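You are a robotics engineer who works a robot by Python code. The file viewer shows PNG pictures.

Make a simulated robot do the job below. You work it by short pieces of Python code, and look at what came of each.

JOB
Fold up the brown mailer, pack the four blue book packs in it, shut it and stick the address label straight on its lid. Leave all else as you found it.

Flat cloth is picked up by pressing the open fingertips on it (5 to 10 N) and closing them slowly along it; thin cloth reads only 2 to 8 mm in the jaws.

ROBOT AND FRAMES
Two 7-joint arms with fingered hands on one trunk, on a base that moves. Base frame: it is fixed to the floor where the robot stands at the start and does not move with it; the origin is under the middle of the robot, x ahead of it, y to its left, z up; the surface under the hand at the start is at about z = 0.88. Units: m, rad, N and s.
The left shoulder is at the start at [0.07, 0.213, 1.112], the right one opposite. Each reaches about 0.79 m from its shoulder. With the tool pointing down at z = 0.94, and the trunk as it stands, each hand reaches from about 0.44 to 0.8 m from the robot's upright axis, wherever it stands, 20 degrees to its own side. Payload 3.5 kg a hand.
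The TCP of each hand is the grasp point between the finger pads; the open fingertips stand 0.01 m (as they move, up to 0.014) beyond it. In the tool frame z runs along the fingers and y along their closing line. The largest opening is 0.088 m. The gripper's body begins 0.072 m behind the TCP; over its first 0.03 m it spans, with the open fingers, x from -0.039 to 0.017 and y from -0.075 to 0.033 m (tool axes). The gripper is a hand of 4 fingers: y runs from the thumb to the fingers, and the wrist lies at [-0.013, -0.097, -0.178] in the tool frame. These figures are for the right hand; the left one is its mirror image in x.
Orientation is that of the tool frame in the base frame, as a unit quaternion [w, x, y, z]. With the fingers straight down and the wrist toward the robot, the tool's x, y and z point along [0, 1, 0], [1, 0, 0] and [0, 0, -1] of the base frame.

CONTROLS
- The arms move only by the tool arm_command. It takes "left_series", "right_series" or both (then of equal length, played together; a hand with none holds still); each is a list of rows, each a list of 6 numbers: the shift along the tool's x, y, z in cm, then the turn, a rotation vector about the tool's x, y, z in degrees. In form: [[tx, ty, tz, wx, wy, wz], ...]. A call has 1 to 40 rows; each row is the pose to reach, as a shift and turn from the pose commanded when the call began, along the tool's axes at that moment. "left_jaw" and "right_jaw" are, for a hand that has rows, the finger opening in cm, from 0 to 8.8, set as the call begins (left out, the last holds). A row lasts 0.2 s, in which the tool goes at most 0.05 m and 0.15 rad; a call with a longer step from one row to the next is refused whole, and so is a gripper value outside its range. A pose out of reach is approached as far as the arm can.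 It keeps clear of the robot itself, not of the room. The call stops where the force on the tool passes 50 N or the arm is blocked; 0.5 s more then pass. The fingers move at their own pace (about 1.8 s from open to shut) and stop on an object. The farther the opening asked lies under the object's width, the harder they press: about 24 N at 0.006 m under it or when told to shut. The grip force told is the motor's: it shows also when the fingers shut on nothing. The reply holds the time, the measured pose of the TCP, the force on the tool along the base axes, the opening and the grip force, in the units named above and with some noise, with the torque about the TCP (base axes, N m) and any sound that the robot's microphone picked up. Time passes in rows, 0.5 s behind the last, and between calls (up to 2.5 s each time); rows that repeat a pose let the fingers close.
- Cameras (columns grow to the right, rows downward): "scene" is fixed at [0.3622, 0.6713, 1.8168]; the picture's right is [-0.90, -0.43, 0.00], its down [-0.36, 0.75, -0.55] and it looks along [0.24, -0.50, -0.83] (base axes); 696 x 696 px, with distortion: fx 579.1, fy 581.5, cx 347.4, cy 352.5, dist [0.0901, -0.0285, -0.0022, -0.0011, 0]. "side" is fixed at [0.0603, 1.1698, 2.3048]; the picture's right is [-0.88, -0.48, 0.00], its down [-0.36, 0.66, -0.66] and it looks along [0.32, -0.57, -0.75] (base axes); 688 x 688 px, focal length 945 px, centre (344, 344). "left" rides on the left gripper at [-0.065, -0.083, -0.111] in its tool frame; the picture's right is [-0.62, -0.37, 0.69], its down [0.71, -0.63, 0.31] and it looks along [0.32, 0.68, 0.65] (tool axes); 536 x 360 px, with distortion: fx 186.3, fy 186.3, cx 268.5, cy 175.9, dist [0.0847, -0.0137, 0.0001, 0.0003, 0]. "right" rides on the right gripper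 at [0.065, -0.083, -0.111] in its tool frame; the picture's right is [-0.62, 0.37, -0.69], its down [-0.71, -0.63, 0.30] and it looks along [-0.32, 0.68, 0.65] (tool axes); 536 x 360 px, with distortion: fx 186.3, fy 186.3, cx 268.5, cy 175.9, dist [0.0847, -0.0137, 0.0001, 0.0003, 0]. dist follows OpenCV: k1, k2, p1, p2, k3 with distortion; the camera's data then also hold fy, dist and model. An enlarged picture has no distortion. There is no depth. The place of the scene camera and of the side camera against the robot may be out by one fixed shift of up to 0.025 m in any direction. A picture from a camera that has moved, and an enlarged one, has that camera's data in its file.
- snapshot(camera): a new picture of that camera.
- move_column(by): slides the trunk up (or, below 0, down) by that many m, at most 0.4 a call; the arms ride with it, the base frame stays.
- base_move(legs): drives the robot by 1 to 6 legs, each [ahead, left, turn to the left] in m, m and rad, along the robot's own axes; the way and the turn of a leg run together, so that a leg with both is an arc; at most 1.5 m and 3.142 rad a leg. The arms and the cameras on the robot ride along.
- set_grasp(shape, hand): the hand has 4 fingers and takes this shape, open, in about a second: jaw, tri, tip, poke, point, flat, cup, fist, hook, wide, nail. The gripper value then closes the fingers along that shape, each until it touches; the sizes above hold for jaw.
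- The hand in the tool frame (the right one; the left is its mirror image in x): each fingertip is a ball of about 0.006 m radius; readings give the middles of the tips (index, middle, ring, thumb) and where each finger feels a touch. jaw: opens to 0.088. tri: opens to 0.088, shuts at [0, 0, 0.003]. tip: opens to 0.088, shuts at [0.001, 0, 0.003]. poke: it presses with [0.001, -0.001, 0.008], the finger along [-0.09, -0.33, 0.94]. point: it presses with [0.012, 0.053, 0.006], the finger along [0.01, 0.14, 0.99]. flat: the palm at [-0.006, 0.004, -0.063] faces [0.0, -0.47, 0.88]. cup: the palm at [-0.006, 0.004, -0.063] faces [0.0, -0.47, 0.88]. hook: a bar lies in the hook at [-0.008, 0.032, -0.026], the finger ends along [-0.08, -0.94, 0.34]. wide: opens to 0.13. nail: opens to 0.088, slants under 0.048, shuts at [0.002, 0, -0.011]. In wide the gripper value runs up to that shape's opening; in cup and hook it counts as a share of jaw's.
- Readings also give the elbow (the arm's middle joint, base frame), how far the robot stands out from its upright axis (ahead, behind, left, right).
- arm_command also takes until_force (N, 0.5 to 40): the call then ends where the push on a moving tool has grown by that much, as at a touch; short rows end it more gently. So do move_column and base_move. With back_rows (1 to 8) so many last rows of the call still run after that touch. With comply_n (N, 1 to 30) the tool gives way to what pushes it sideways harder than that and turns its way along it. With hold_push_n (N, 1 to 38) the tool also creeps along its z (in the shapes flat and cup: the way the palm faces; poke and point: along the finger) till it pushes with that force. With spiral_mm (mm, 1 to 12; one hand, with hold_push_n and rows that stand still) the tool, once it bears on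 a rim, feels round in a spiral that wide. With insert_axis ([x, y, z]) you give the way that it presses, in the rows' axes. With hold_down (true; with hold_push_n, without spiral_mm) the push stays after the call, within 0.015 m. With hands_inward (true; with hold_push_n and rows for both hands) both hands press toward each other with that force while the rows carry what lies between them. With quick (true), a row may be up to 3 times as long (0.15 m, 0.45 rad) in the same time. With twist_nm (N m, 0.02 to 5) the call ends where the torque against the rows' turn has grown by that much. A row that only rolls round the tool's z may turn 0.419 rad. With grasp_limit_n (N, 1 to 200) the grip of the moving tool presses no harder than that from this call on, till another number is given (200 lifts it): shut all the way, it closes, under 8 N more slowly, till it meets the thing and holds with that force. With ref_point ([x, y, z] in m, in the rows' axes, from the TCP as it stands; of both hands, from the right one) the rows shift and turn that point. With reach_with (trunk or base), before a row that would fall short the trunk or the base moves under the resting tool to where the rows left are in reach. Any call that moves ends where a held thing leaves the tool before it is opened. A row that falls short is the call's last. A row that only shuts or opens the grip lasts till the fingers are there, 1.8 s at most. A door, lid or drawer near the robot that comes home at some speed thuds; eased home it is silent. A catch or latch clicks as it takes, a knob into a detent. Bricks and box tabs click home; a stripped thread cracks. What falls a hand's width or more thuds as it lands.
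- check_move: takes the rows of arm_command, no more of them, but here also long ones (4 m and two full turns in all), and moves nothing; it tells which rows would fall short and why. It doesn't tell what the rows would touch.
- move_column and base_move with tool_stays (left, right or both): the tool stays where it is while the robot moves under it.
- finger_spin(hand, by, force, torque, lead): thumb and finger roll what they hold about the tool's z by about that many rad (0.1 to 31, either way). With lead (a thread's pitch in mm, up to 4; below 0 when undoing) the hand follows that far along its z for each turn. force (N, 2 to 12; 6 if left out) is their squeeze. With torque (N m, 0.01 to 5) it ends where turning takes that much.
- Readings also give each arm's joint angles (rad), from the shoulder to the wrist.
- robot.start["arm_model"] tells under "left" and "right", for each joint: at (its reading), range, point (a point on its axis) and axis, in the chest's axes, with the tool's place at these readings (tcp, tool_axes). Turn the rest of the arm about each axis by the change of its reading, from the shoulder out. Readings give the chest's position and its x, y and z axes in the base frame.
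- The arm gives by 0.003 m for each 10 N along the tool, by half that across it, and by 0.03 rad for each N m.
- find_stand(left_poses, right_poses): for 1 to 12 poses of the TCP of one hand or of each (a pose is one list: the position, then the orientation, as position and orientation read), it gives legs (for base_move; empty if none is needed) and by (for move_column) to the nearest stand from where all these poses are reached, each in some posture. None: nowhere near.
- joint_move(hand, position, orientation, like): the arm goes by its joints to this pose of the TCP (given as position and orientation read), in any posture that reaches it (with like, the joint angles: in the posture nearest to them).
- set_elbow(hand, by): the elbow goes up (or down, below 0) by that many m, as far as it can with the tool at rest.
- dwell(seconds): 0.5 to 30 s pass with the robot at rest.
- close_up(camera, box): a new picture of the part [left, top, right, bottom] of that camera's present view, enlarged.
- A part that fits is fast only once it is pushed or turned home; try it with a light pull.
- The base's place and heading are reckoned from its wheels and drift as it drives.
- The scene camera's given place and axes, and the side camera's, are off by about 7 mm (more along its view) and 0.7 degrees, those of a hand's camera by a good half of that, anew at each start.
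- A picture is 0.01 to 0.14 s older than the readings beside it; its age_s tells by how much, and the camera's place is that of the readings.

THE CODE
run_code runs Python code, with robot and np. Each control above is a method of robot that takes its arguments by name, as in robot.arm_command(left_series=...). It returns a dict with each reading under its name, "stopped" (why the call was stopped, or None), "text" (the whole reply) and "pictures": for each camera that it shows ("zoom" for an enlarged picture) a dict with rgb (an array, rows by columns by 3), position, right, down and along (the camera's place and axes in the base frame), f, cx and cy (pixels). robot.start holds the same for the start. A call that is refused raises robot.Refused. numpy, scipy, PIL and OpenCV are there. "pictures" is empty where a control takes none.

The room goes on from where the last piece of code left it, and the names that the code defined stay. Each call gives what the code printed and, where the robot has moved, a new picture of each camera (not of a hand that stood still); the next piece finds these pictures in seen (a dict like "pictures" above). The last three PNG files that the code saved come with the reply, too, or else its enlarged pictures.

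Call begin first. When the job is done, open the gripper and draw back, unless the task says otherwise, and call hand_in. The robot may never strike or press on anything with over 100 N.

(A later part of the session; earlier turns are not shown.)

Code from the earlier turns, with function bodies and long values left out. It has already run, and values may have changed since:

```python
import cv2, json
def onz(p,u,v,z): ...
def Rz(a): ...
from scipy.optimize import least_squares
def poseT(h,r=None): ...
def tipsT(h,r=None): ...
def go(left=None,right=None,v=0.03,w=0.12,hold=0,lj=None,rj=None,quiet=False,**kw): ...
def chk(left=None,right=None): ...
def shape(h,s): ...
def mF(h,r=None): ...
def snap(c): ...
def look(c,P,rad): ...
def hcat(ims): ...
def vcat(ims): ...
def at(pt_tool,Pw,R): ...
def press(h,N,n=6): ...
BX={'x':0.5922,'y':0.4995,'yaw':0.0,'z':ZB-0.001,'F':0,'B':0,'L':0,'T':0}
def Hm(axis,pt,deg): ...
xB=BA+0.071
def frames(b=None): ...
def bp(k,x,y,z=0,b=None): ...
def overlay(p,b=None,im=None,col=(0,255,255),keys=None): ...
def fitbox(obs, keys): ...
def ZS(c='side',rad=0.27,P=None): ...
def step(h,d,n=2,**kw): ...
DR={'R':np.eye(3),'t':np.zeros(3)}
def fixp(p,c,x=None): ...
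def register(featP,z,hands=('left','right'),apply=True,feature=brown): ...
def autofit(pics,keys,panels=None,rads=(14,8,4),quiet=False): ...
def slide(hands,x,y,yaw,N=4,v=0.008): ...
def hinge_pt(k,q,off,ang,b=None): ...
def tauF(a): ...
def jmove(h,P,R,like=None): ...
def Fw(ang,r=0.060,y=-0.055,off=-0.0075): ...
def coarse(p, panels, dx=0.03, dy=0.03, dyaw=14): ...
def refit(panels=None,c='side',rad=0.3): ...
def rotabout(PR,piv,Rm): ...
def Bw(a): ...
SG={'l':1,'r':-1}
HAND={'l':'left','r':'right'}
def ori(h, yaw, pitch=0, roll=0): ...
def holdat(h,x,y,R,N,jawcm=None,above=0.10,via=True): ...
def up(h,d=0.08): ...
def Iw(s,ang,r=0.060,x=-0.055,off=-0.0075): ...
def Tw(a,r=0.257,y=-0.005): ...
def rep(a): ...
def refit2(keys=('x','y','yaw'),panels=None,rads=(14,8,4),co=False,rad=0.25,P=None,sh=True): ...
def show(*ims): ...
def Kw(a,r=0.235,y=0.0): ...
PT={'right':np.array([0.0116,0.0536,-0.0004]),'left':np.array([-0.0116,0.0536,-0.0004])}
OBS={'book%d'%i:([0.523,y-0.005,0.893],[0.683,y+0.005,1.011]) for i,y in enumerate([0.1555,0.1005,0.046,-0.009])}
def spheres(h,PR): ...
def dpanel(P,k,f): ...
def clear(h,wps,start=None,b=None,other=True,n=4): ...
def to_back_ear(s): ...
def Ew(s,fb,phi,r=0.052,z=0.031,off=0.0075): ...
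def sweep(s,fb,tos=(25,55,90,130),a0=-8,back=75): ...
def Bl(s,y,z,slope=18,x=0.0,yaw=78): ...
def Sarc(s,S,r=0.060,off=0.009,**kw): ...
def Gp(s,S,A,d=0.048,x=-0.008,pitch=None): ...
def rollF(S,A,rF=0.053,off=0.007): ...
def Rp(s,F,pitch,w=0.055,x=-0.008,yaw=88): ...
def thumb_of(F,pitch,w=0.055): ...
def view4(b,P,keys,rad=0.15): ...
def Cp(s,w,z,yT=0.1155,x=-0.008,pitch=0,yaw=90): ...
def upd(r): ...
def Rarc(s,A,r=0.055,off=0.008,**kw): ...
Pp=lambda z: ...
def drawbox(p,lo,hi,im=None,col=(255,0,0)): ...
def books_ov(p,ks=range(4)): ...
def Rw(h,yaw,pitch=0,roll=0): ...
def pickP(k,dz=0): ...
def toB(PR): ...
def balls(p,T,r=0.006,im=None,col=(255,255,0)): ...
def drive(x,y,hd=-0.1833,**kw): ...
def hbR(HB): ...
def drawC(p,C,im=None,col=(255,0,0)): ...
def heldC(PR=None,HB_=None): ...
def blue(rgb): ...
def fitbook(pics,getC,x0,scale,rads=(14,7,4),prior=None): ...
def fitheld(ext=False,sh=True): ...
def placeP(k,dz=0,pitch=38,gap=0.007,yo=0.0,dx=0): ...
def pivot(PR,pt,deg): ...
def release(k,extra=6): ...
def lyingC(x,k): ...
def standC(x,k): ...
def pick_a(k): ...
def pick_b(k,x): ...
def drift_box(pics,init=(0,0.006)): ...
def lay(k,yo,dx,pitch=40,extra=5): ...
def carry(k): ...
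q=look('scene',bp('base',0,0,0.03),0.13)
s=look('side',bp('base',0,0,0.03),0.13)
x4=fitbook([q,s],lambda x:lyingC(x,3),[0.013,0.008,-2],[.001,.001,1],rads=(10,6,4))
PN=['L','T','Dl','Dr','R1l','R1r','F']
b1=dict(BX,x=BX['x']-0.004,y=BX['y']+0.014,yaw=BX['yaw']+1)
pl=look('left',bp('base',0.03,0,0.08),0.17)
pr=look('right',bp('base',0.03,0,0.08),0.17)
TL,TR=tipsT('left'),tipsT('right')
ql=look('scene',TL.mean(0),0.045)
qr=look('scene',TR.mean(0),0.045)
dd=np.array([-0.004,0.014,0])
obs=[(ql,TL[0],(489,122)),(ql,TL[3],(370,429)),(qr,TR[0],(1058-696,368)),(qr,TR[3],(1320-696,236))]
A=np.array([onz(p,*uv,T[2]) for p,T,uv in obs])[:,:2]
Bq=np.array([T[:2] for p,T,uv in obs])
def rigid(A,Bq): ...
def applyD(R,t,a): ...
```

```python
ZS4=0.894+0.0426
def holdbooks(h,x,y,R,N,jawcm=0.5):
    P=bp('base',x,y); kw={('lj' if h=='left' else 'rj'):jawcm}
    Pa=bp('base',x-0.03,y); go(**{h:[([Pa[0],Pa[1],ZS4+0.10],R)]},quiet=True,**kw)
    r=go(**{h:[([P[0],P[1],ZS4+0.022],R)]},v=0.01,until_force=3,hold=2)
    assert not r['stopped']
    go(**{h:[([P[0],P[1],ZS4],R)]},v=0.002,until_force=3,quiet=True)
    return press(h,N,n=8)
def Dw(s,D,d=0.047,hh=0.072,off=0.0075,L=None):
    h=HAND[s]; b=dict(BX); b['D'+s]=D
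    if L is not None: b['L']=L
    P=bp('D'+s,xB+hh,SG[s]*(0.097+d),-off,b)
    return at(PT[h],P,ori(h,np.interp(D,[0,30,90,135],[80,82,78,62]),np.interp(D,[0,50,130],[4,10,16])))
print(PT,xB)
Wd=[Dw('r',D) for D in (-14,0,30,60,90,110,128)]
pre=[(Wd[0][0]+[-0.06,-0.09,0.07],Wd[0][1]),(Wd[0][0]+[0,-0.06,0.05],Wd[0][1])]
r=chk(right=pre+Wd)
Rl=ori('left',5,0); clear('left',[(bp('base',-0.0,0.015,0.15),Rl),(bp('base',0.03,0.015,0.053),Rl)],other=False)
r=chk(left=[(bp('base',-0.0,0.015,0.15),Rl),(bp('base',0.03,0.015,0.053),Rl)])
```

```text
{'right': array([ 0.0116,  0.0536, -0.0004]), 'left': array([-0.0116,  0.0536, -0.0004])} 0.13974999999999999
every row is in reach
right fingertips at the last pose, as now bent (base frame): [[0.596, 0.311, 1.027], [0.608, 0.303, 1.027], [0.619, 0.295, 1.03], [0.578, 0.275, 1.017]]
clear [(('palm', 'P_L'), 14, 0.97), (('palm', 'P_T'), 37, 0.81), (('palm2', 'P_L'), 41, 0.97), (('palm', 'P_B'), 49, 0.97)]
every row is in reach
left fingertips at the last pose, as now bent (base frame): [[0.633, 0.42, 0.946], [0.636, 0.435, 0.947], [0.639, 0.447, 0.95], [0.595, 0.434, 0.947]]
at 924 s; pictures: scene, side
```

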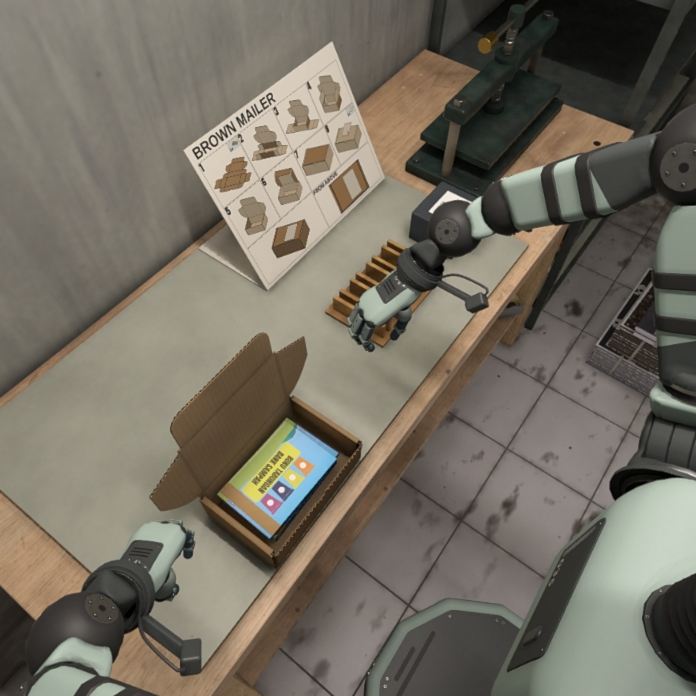

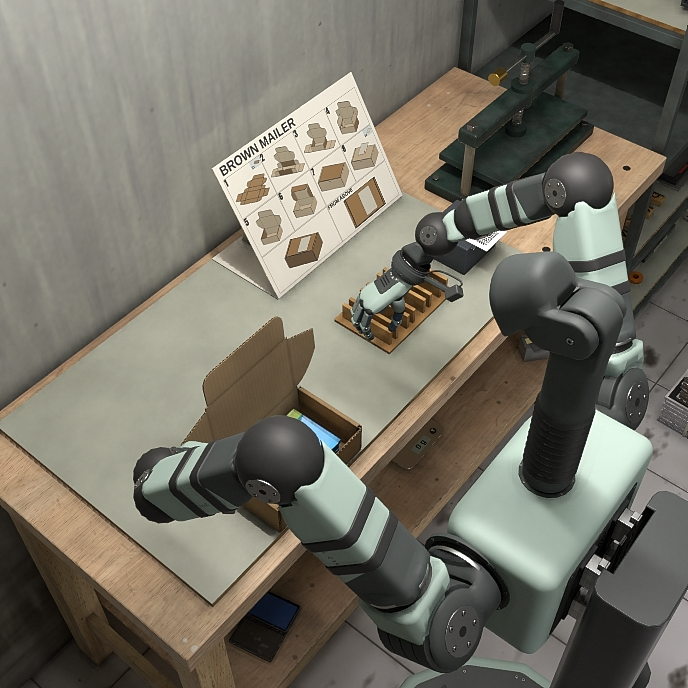

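```python
go(left=[(bp('base',-0.02,0.08,0.17),ori('left',20,0))],lj=0.5,grasp_limit_n=200,quiet=True)
r=holdbooks('left',0.03,0.015,Rl,18)
shape('right','point')
clear('right',pre+Wd[:1],n=5)
r=go(right=pre,quiet=True); r=go(right=Wd[:1],v=0.012,until_force=3,hold=2)
print(tipsT('right')-bp('base',0,0))
def view2(b,P,rad=0.16,keys=None,cam=None):
    s=look('side',P,rad);q=look('scene',P,rad); ims=[overlay(q,b,keys=keys),overlay(s,b,keys=keys)]; out=[q,s]
    if cam: ps_=[snap(c) for c in cam]; ims=[vcat([overlay(p,b,keys=keys) for p in ps_])]+ims; out+=ps_
    show(*ims); return out
KL=['L','T','Dl','Dr','F']
V=view2(BX,bp('base',0.06,-0.05,0.13),keys=KL,cam=('left','right'))
```

```text
L [0.5269 0.5326 0.9605] z [ 0. -0. -1.] y [ 1.   -0.05  0.  ] Fm [0.1 0.2 0. ] w 0.0057 0.0 jaw q [ 2.16 -0.19  0.57  1.73  0.54  0.21  0.2 ] 
L [0.5272 0.5314 0.9448] z [ 0.01 -0.01 -1.  ] y [ 1.   -0.06  0.01] Fm [-1.9  0.4 16.2] w 0.0058 0.1 jaw q [ 2.11 -0.2   0.55  1.7   0.52  0.24  0.19] {'touch': [[-0.0079, 0.0089, 0.0101], None, None, [-0.0027, -0.011, 0.0098]]}
R [0.4693 0.3095 1.1014] z [ 0. -0. -1.] y [0.5  0.87 0.  ] F [ 0.3  0.2 -0.2] w 0.0001 0.1 point q [ 2.7   0.32 -0.21  1.97 -0.5  -0.45 -1.09] 
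clear [(('palm', 'P_Dr'), 38, 0.96), (('palm2', 'P_Dr'), 60, 0.96), (('palm', 'P_L'), 76, 0.96), (('palm', 'P_T'), 79, 0.96), (('flange', 'P_Dr'), 98, 0.96)]
R [0.6043 0.3254 1.0303] z [ 0.01  0.07 -1.  ] y [0.14 0.99 0.07] Fm [ 0.   0.4 -0.2] w 0.0001 0.2 point q [ 1.96  0.41  0.22  0.98 -0.64 -0.95 -1.16] 
[[ 0.1037 -0.1383  0.1402]
 [ 0.1142 -0.2012  0.183 ]
 [ 0.1276 -0.2054  0.1891]
 [ 0.0968 -0.1651  0.1603]]
at 944 s; pictures: scene, right, left, side, v072.png
```

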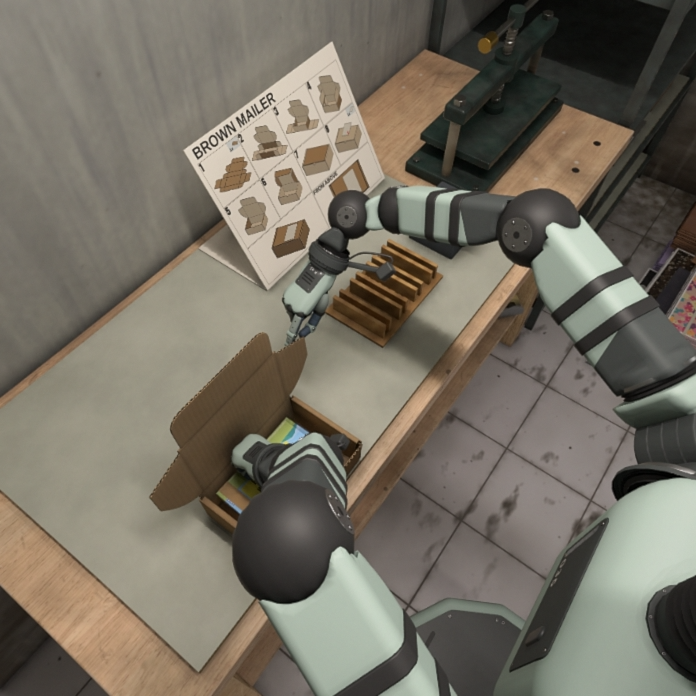

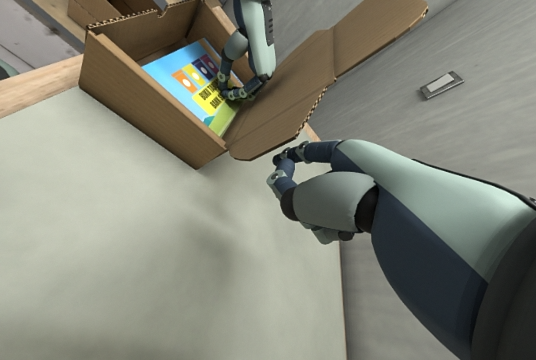

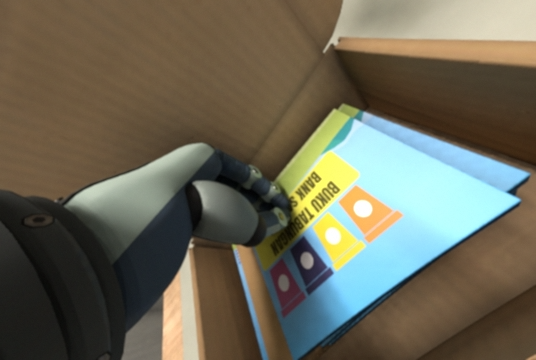

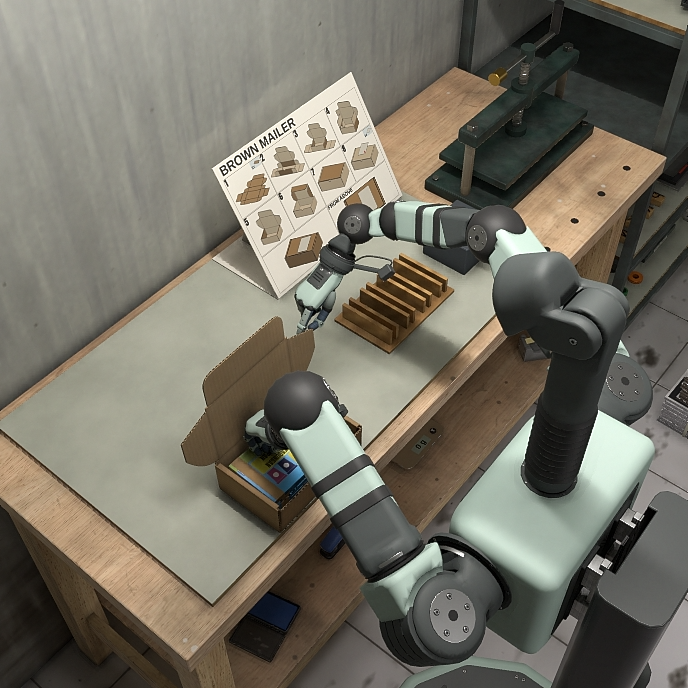

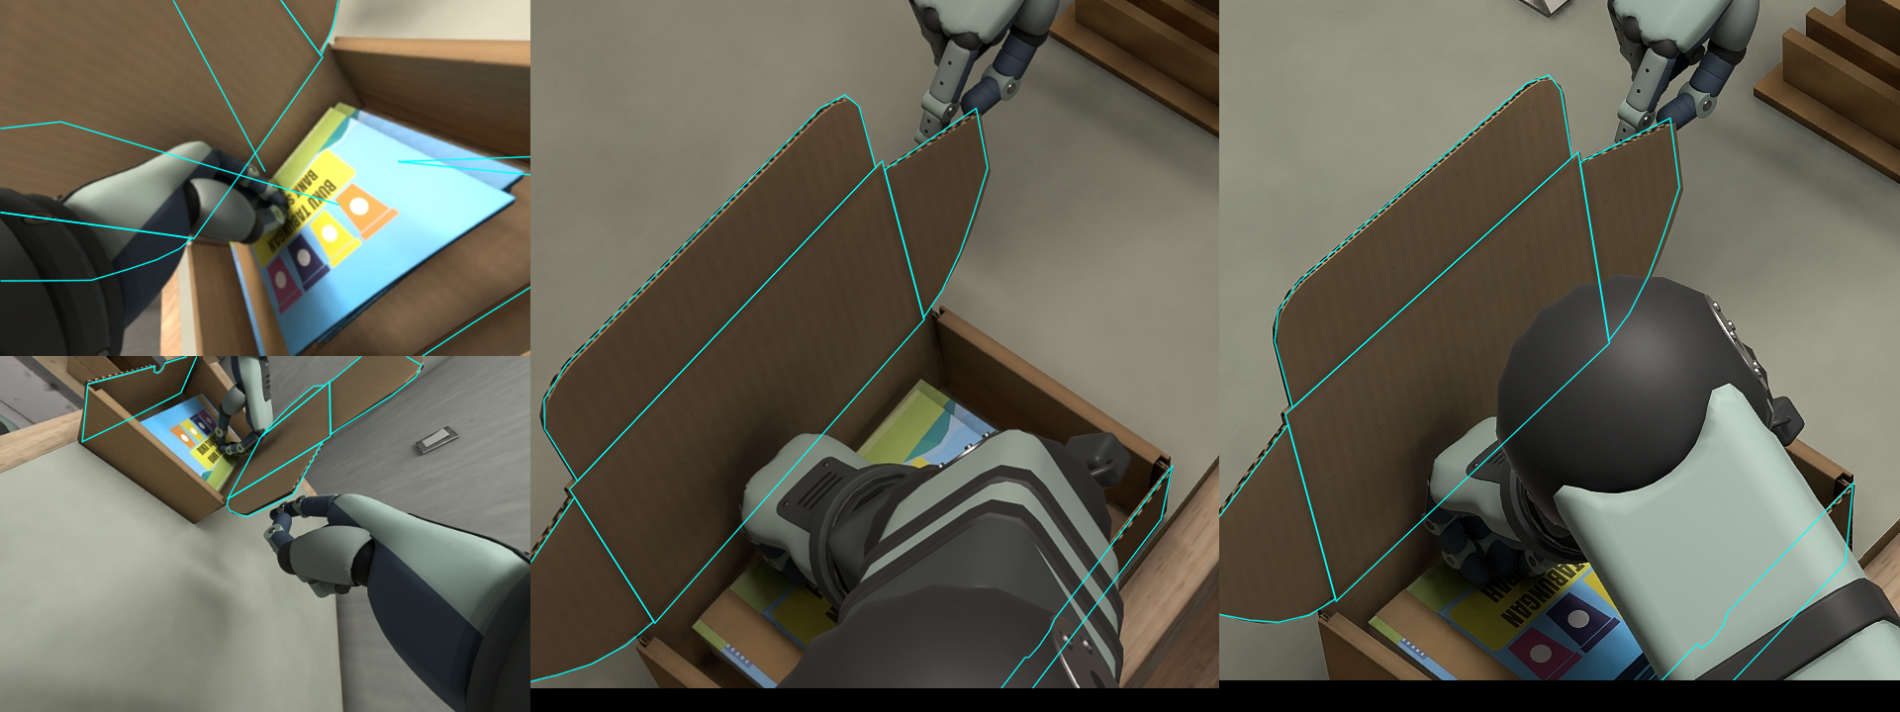

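```python
a_=-14
for a in (10,30,50,70):
    r=go(right=[Dw('r',x) for x in np.linspace(a_,a,4)[1:]],v=0.008,hold=3); a_=a
    if r['stopped'] or np.linalg.norm(mF('right'))>9: break
print(mF('left'))
V=view2(dict(BX,Dr=a_),bp('base',0.06,-0.05,0.13),keys=KL,cam=('left','right'))
```

```text
R [0.5853 0.3207 1.0314] z [ 0.01  0.09 -1.  ] y [0.12 0.99 0.09] Fm [ 0.6 -0.1  0. ] w 0.0806 0.1 point q [ 2.02  0.44  0.16  1.11 -0.67 -0.9  -1.19] {'touch': [[0.0172, 0.0443, -0.0361], None, None, None]}
R [0.5697 0.3254 1.0292] z [ 0.01  0.13 -0.99] y [0.11 0.99 0.13] Fm [ 1.9 -1.3 -0.6] w 0.0806 0.0 point q [ 2.05  0.46  0.14  1.19 -0.7  -0.86 -1.22] {'touch': [[0.016, 0.0537, 0.0026], None, None, None]}
R [0.5546 0.3302 1.0308] z [ 0.03  0.17 -0.98] y [0.13 0.98 0.17] Fm [ 2.4 -2.  -0.4] w 0.0806 0.0 point q [ 2.11  0.47  0.09  1.33 -0.72 -0.77 -1.25] {'touch': [[0.0151, 0.0567, 0.0047], None, None, None]}
R [0.5403 0.3446 1.0288] z [ 0.03  0.19 -0.98] y [0.14 0.97 0.19] Fm [ 1.3 -2.5 -0.3] w 0.0002 0.1 point q [ 2.14  0.46  0.07  1.42 -0.71 -0.7  -1.26] {'touch': [[0.0161, 0.0584, 0.0045], None, None, None]}
[-0.8417  0.261  17.39  ]
at 951 s; pictures: scene, right, side, v073.png
```

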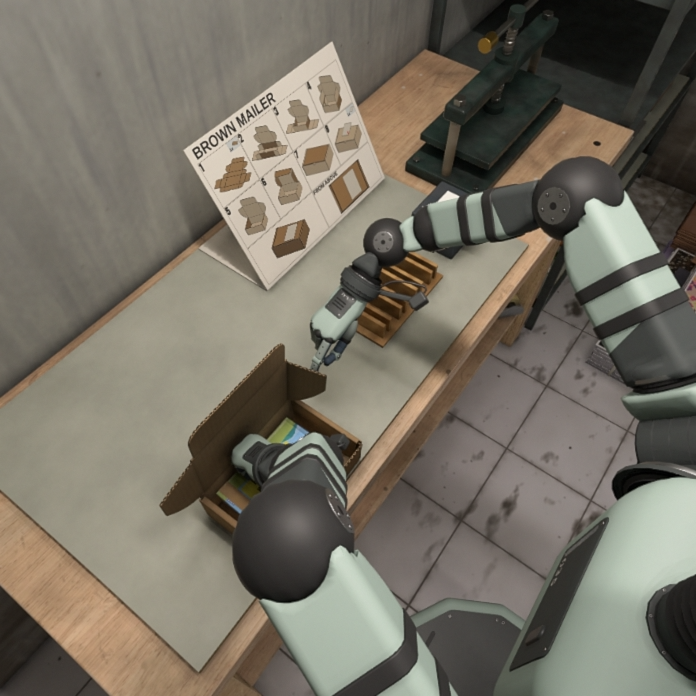

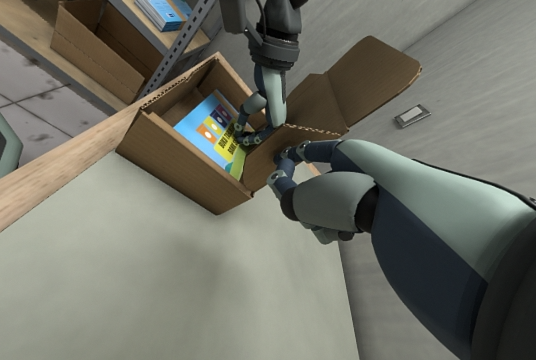

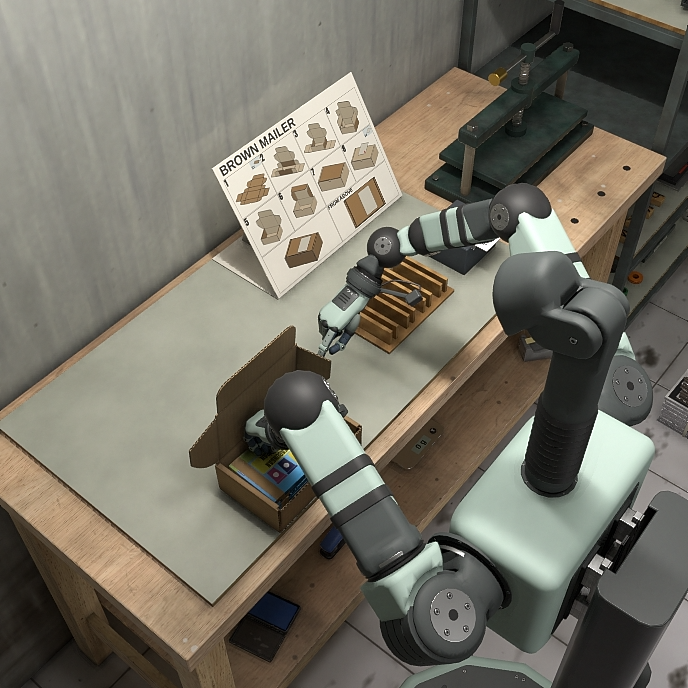

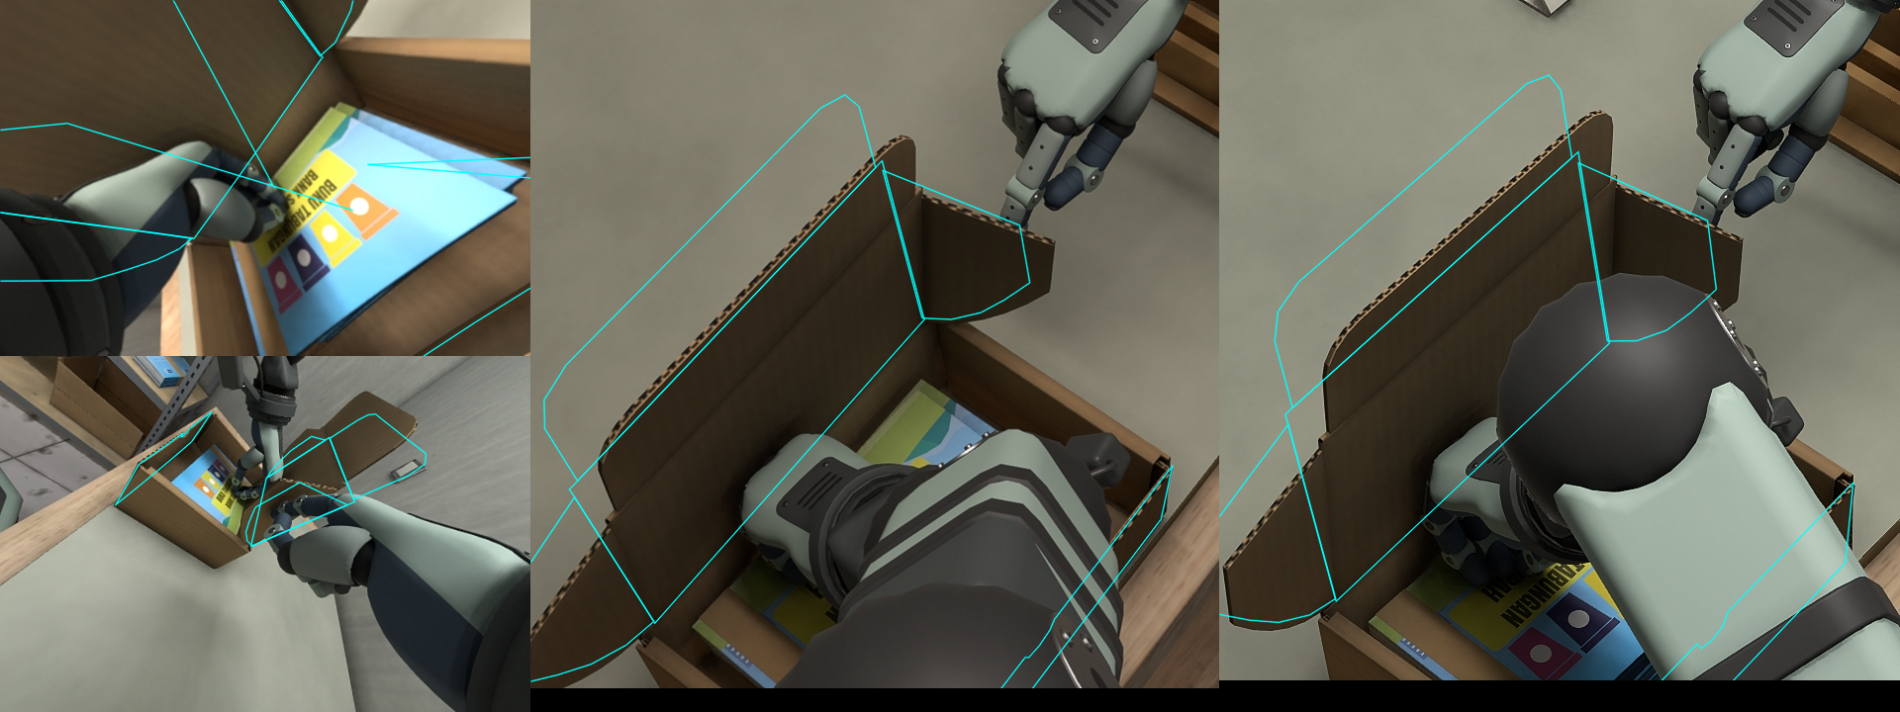

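```python
for a in (90,108,124):
    r=go(right=[Dw('r',x,d=np.interp(x,[70,110],[0.047,0.042])) for x in np.linspace(a_,a,4)[1:]],v=0.008,hold=3); a_=a
    if r['stopped'] or np.linalg.norm(mF('right'))>9: break
V=view2(dict(BX,Dr=a_),bp('base',0.06,-0.05,0.13),keys=KL,cam=('left','right'))
b0=dict(BX); BX['Dr']=a_; autofit(V[:2],['L','Dr'],panels=['L','T','Dl','Dr'],rads=(30,12,5)); BX.update(b0)
```

```text
R [0.539  0.3591 1.0263] z [ 0.03  0.22 -0.97] y [0.17 0.96 0.23] Fm [ 0.9 -2.2  0. ] w 0.0806 0.0 point q [ 2.15  0.46  0.08  1.48 -0.71 -0.63 -1.26] {'touch': [[0.0169, 0.0568, 0.0044], None, None, None]}
R [0.5323 0.3757 1.027 ] z [ 0.07  0.24 -0.97] y [0.27 0.93 0.25] Fm [ 0.1 -2.3  0.1] w 0.0001 0.1 point q [ 2.21  0.44  0.06  1.62 -0.67 -0.45 -1.25] {'touch': [[0.0096, 0.0594, 0.0028], None, None, None]}
R [0.5316 0.3854 1.0259] z [ 0.1   0.25 -0.96] y [0.36 0.89 0.27] Fm [-0.6 -2.2  0.5] w 0.0807 0.0 point q [ 2.23  0.44  0.07  1.7  -0.63 -0.32 -1.23] {'touch': [[0.0084, 0.0572, 0.0049], None, None, None]}
{'L': 0.1205, 'Dr': 104.1577} n 252 mad 0.84
at 956 s; pictures: scene, right, side, v074.png
```

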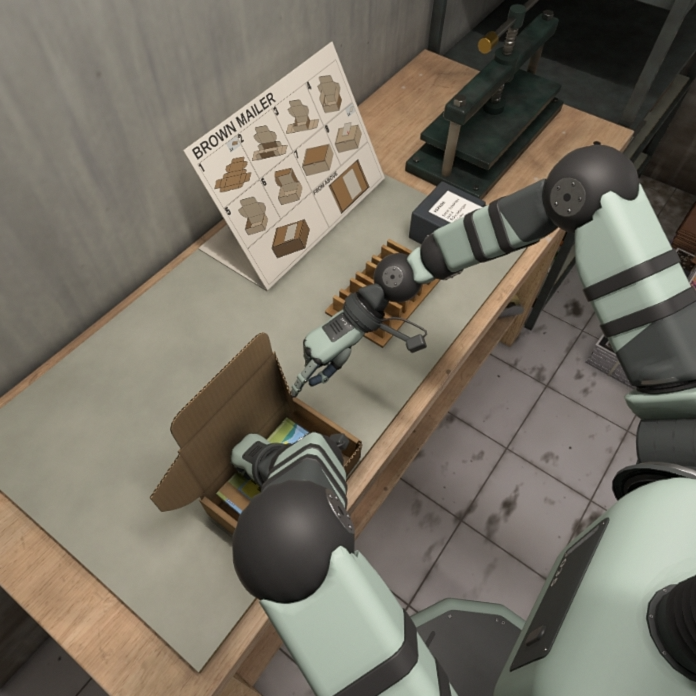

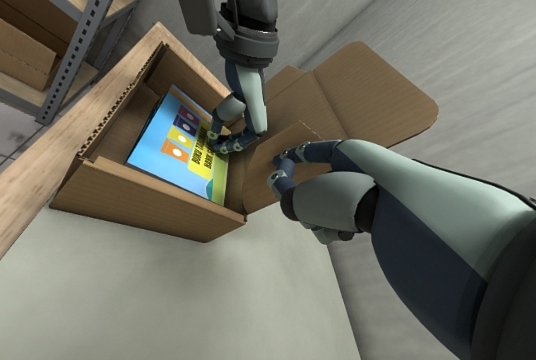

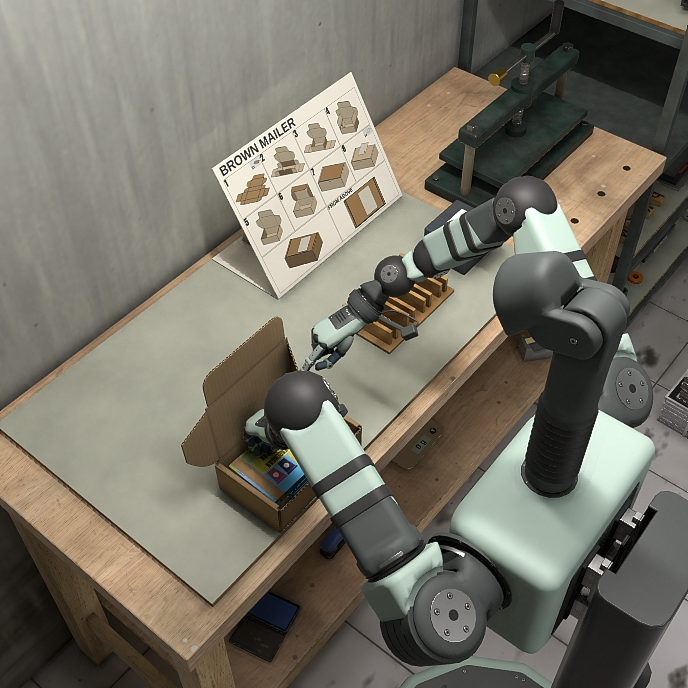

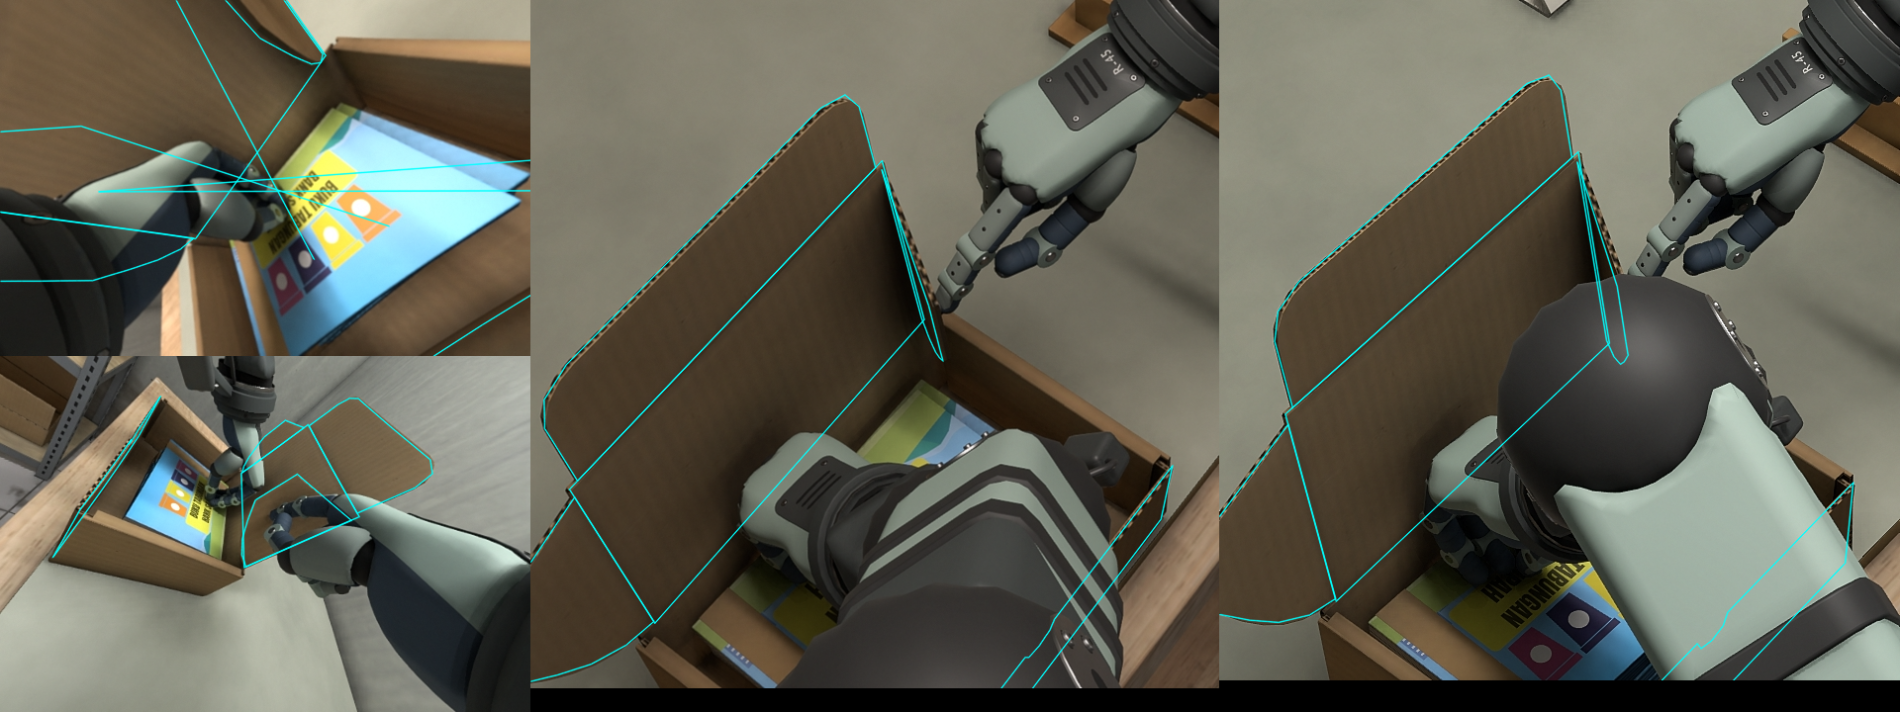

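```python
r=go(right=[Dw('r',x,d=0.042) for x in (129,134)],v=0.006,hold=3)
r=go(right=[Dw('r',x,d=0.044) for x in (120,105,90,75,65)],v=0.012,hold=1)
P,R=poseT('right'); r=go(right=[(P+[-0.03,-0.05,0.04],R)])
BX['Dr']=88
V=view2(BX,bp('base',0.06,-0.05,0.13),keys=KL,cam=('left','right'))
autofit(V,['L','Dr'],panels=['L','T','Dl','Dr'],rads=(14,8,4))
show(cv2.resize(overlay(V[2],keys=['Dr']),None,fx=1.5,fy=1.5),overlay(look('scene',bp('Dr',0.2,-0.13),0.07),keys=['Dr']))
```

```text
R [0.5302 0.3932 1.0241] z [ 0.12  0.25 -0.96] y [0.42 0.87 0.28] Fm [-0.7 -2.1  0.6] w 0.0002 0.1 point q [ 2.24  0.43  0.08  1.75 -0.61 -0.23 -1.2 ] {'touch': [[0.008, 0.0581, 0.0039], None, None, None]}
R [0.5467 0.3448 1.0283] z [ 0.03  0.19 -0.98] y [0.14 0.97 0.19] F [ 0.6 -0.1  0.7] w 0.0805 0.1 point q [ 2.13  0.46  0.07  1.4  -0.72 -0.7  -1.25] 
R [0.5173 0.2942 1.0683] z [ 0.03  0.19 -0.98] y [0.14 0.97 0.19] F [-1.   0.4 -0.2] w 0.0805 0.2 point q [ 2.32  0.54 -0.06  1.51 -0.75 -0.79 -1.28] 
{'L': -0.6413, 'Dr': 93.93} n 428 mad 1.35
at 961 s; pictures: scene, right, side, v075.png, v076.png
```

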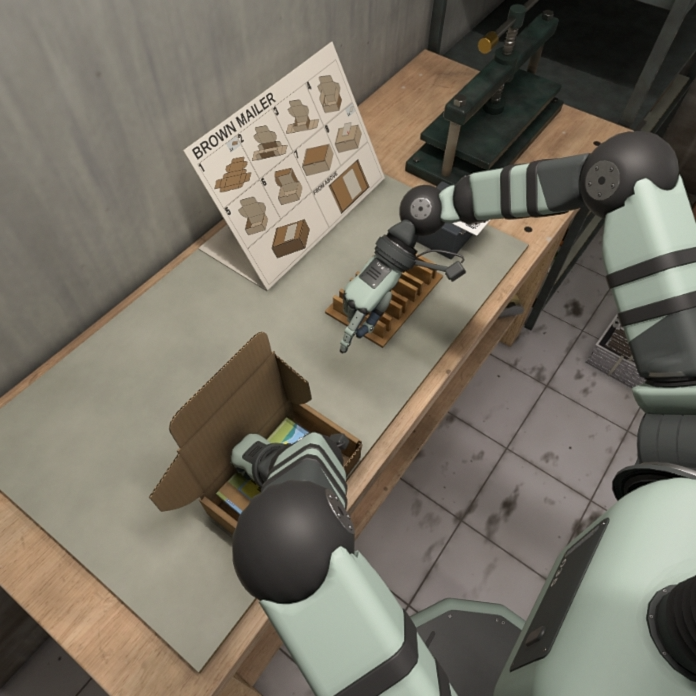

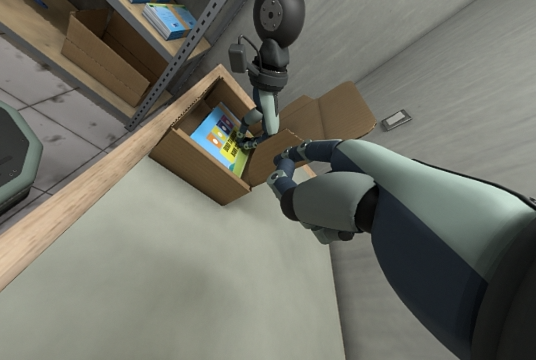

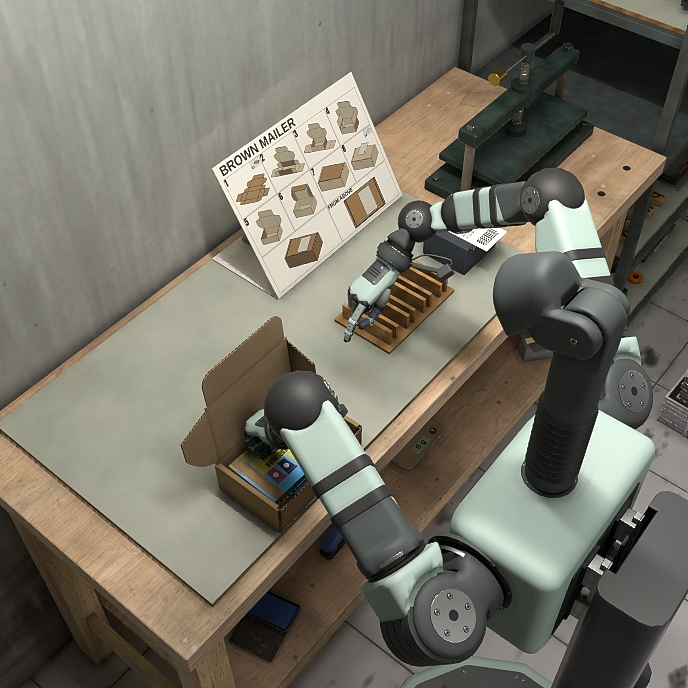

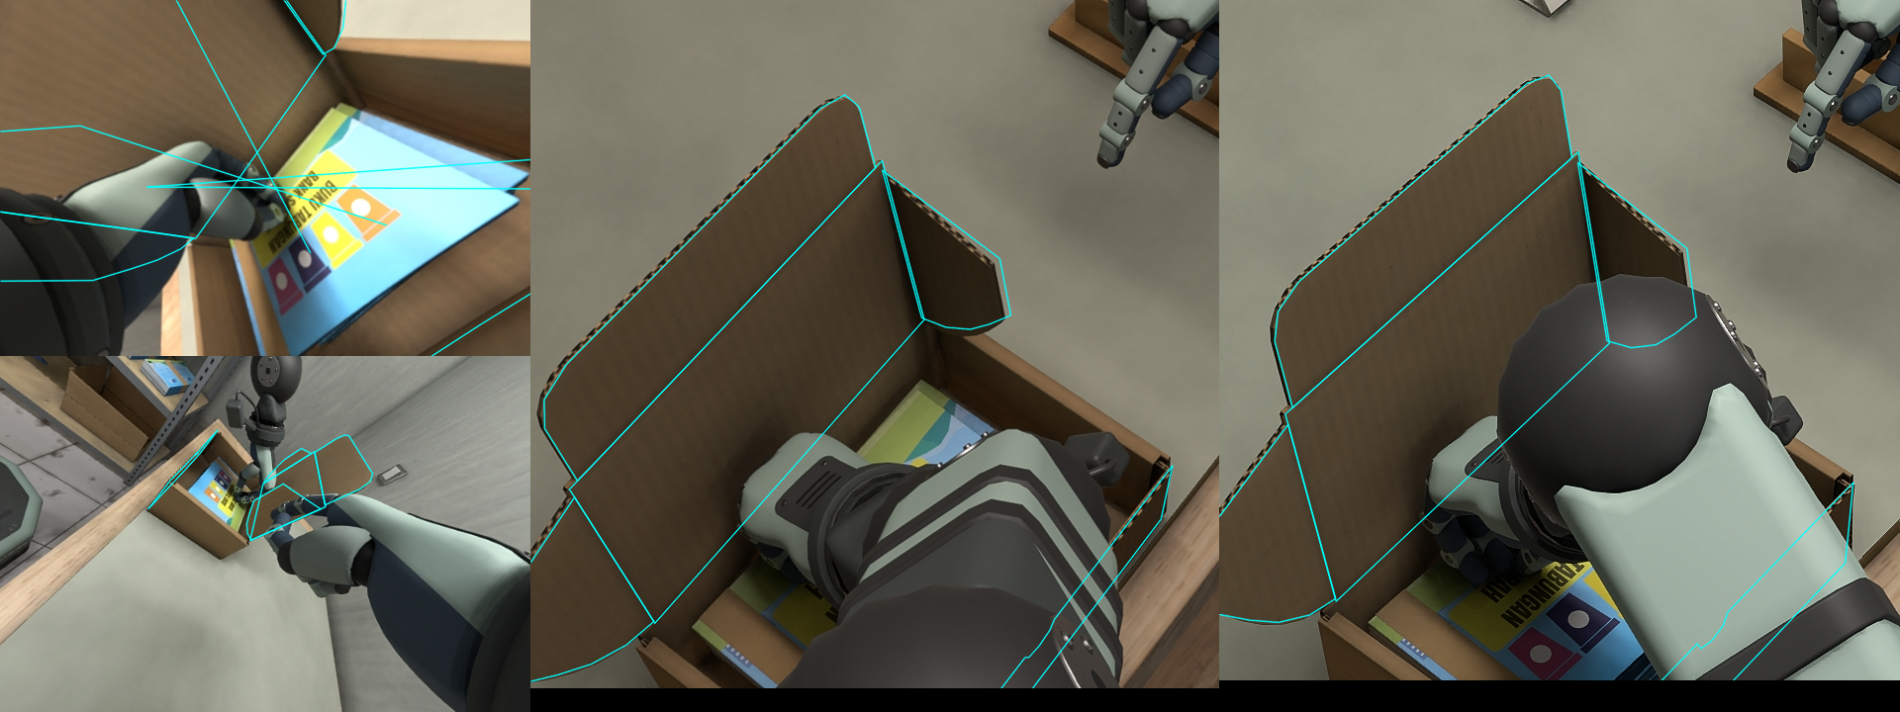

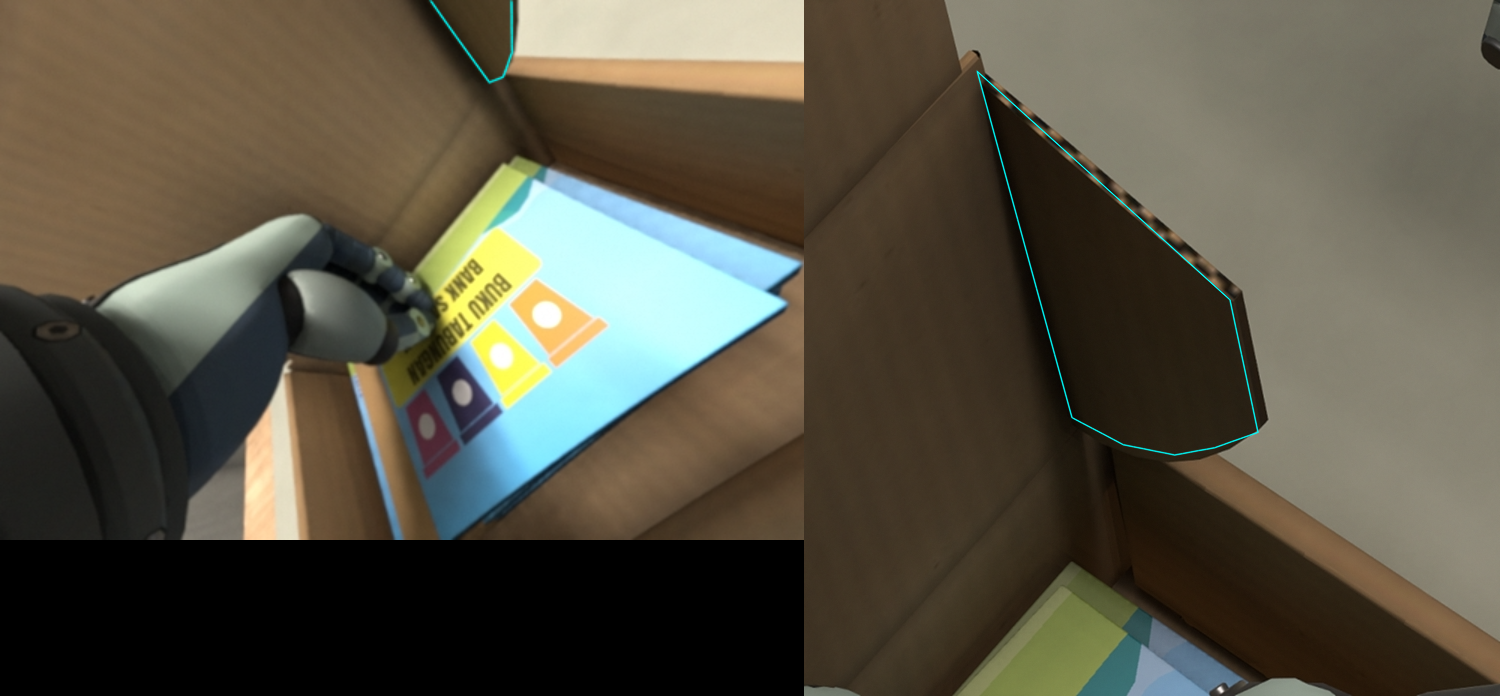

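```python
BX['Dr']=92.5
r=up('left',0.03)
r=go(left=[(bp('base',-0.01,0.03,0.16),Rl),(np.array([0.46,0.74,1.10]),Rw('left',60))],quiet=True)
shape('right','jaw'); shape('left','point')
Rr=ori('right',5,0)
go(right=[(bp('base',-0.05,-0.16,0.19),ori('right',40,0)),(bp('base',-0.04,-0.04,0.18),ori('right',10,0))],rj=0.5,grasp_limit_n=200,quiet=True)
r=holdbooks('right',0.03,-0.012,Rr,18)
Wd=[Dw('l',D) for D in (-14,0,30,60,90,110,128)]
pre=[(Wd[0][0]+[-0.06,0.09,0.07],Wd[0][1]),(Wd[0][0]+[0,0.06,0.05],Wd[0][1])]
r=chk(left=pre+Wd); clear('left',pre+Wd[:1],n=3)
r=go(left=pre,quiet=True); r=go(left=Wd[:1],v=0.012,until_force=3,hold=2)
print(tipsT('left')-bp('base',0,0))
V=view2(BX,bp('base',0.06,0.05,0.13),keys=KL,cam=('left','right'))
```

```text
up: stopped in row 2 (left hand): the held thing left the tool; the commanded pose is now the measured one
R [0.5186 0.2944 1.0687] z [ 0.03  0.19 -0.98] y [0.14 0.97 0.19] F [ 0.3 -0.2  0.1] w 0.0819 0.0 jaw q [ 2.32  0.54 -0.07  1.51 -0.75 -0.79 -1.28] 
L [0.4604 0.7413 1.0975] z [-0.01 -0.   -1.  ] y [ 0.5  -0.86 -0.  ] F [-0.  -0.3  0.1] w 0.0002 0.1 point q [ 2.68  0.65  0.16  1.95  0.04 -0.53 -1.32] 
R [0.5261 0.5079 0.9599] z [ 0.01  0.   -1.  ] y [0.99 0.12 0.01] Fm [-0.2  0.6  0.4] w 0.0052 0.0 jaw q [ 2.21 -0.22  0.46  1.79  0.42  0.23  0.24] 
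R [0.5264 0.5063 0.945 ] z [-0.  0. -1.] y [ 0.99  0.12 -0.  ] Fm [-1.7 -0.5 17. ] w 0.0032 0.1 jaw q [ 2.13 -0.17  0.49  1.74  0.46  0.24  0.18] {'touch': [None, None, None, [0.0032, -0.0117, 0.0104]]}
every row is in reach
left fingertips at the last pose, as now bent (base frame): [[0.631, 0.484, 1.04], [0.629, 0.557, 1.071], [0.641, 0.564, 1.074], [0.618, 0.514, 1.054]]
clear [(('palm', 'P_Dl'), 38, 0.96), (('palm2', 'P_Dl'), 60, 0.96), (('palm', 'P_L'), 76, 0.96)]
L [0.5894 0.7154 1.0301] z [ 0.01 -0.07 -1.  ] y [ 0.21 -0.97  0.07] Fm [0.1 0.4 0.1] w 0.0002 0.1 point q [ 1.98  0.46  0.45  1.1  -0.2  -0.94 -1.45] 
[[0.0938 0.1439 0.1397]
 [0.1002 0.209  0.1847]
 [0.1118 0.2139 0.1882]
 [0.0846 0.1708 0.1608]]
at 988 s; pictures: scene, right, left, side, v077.png
```

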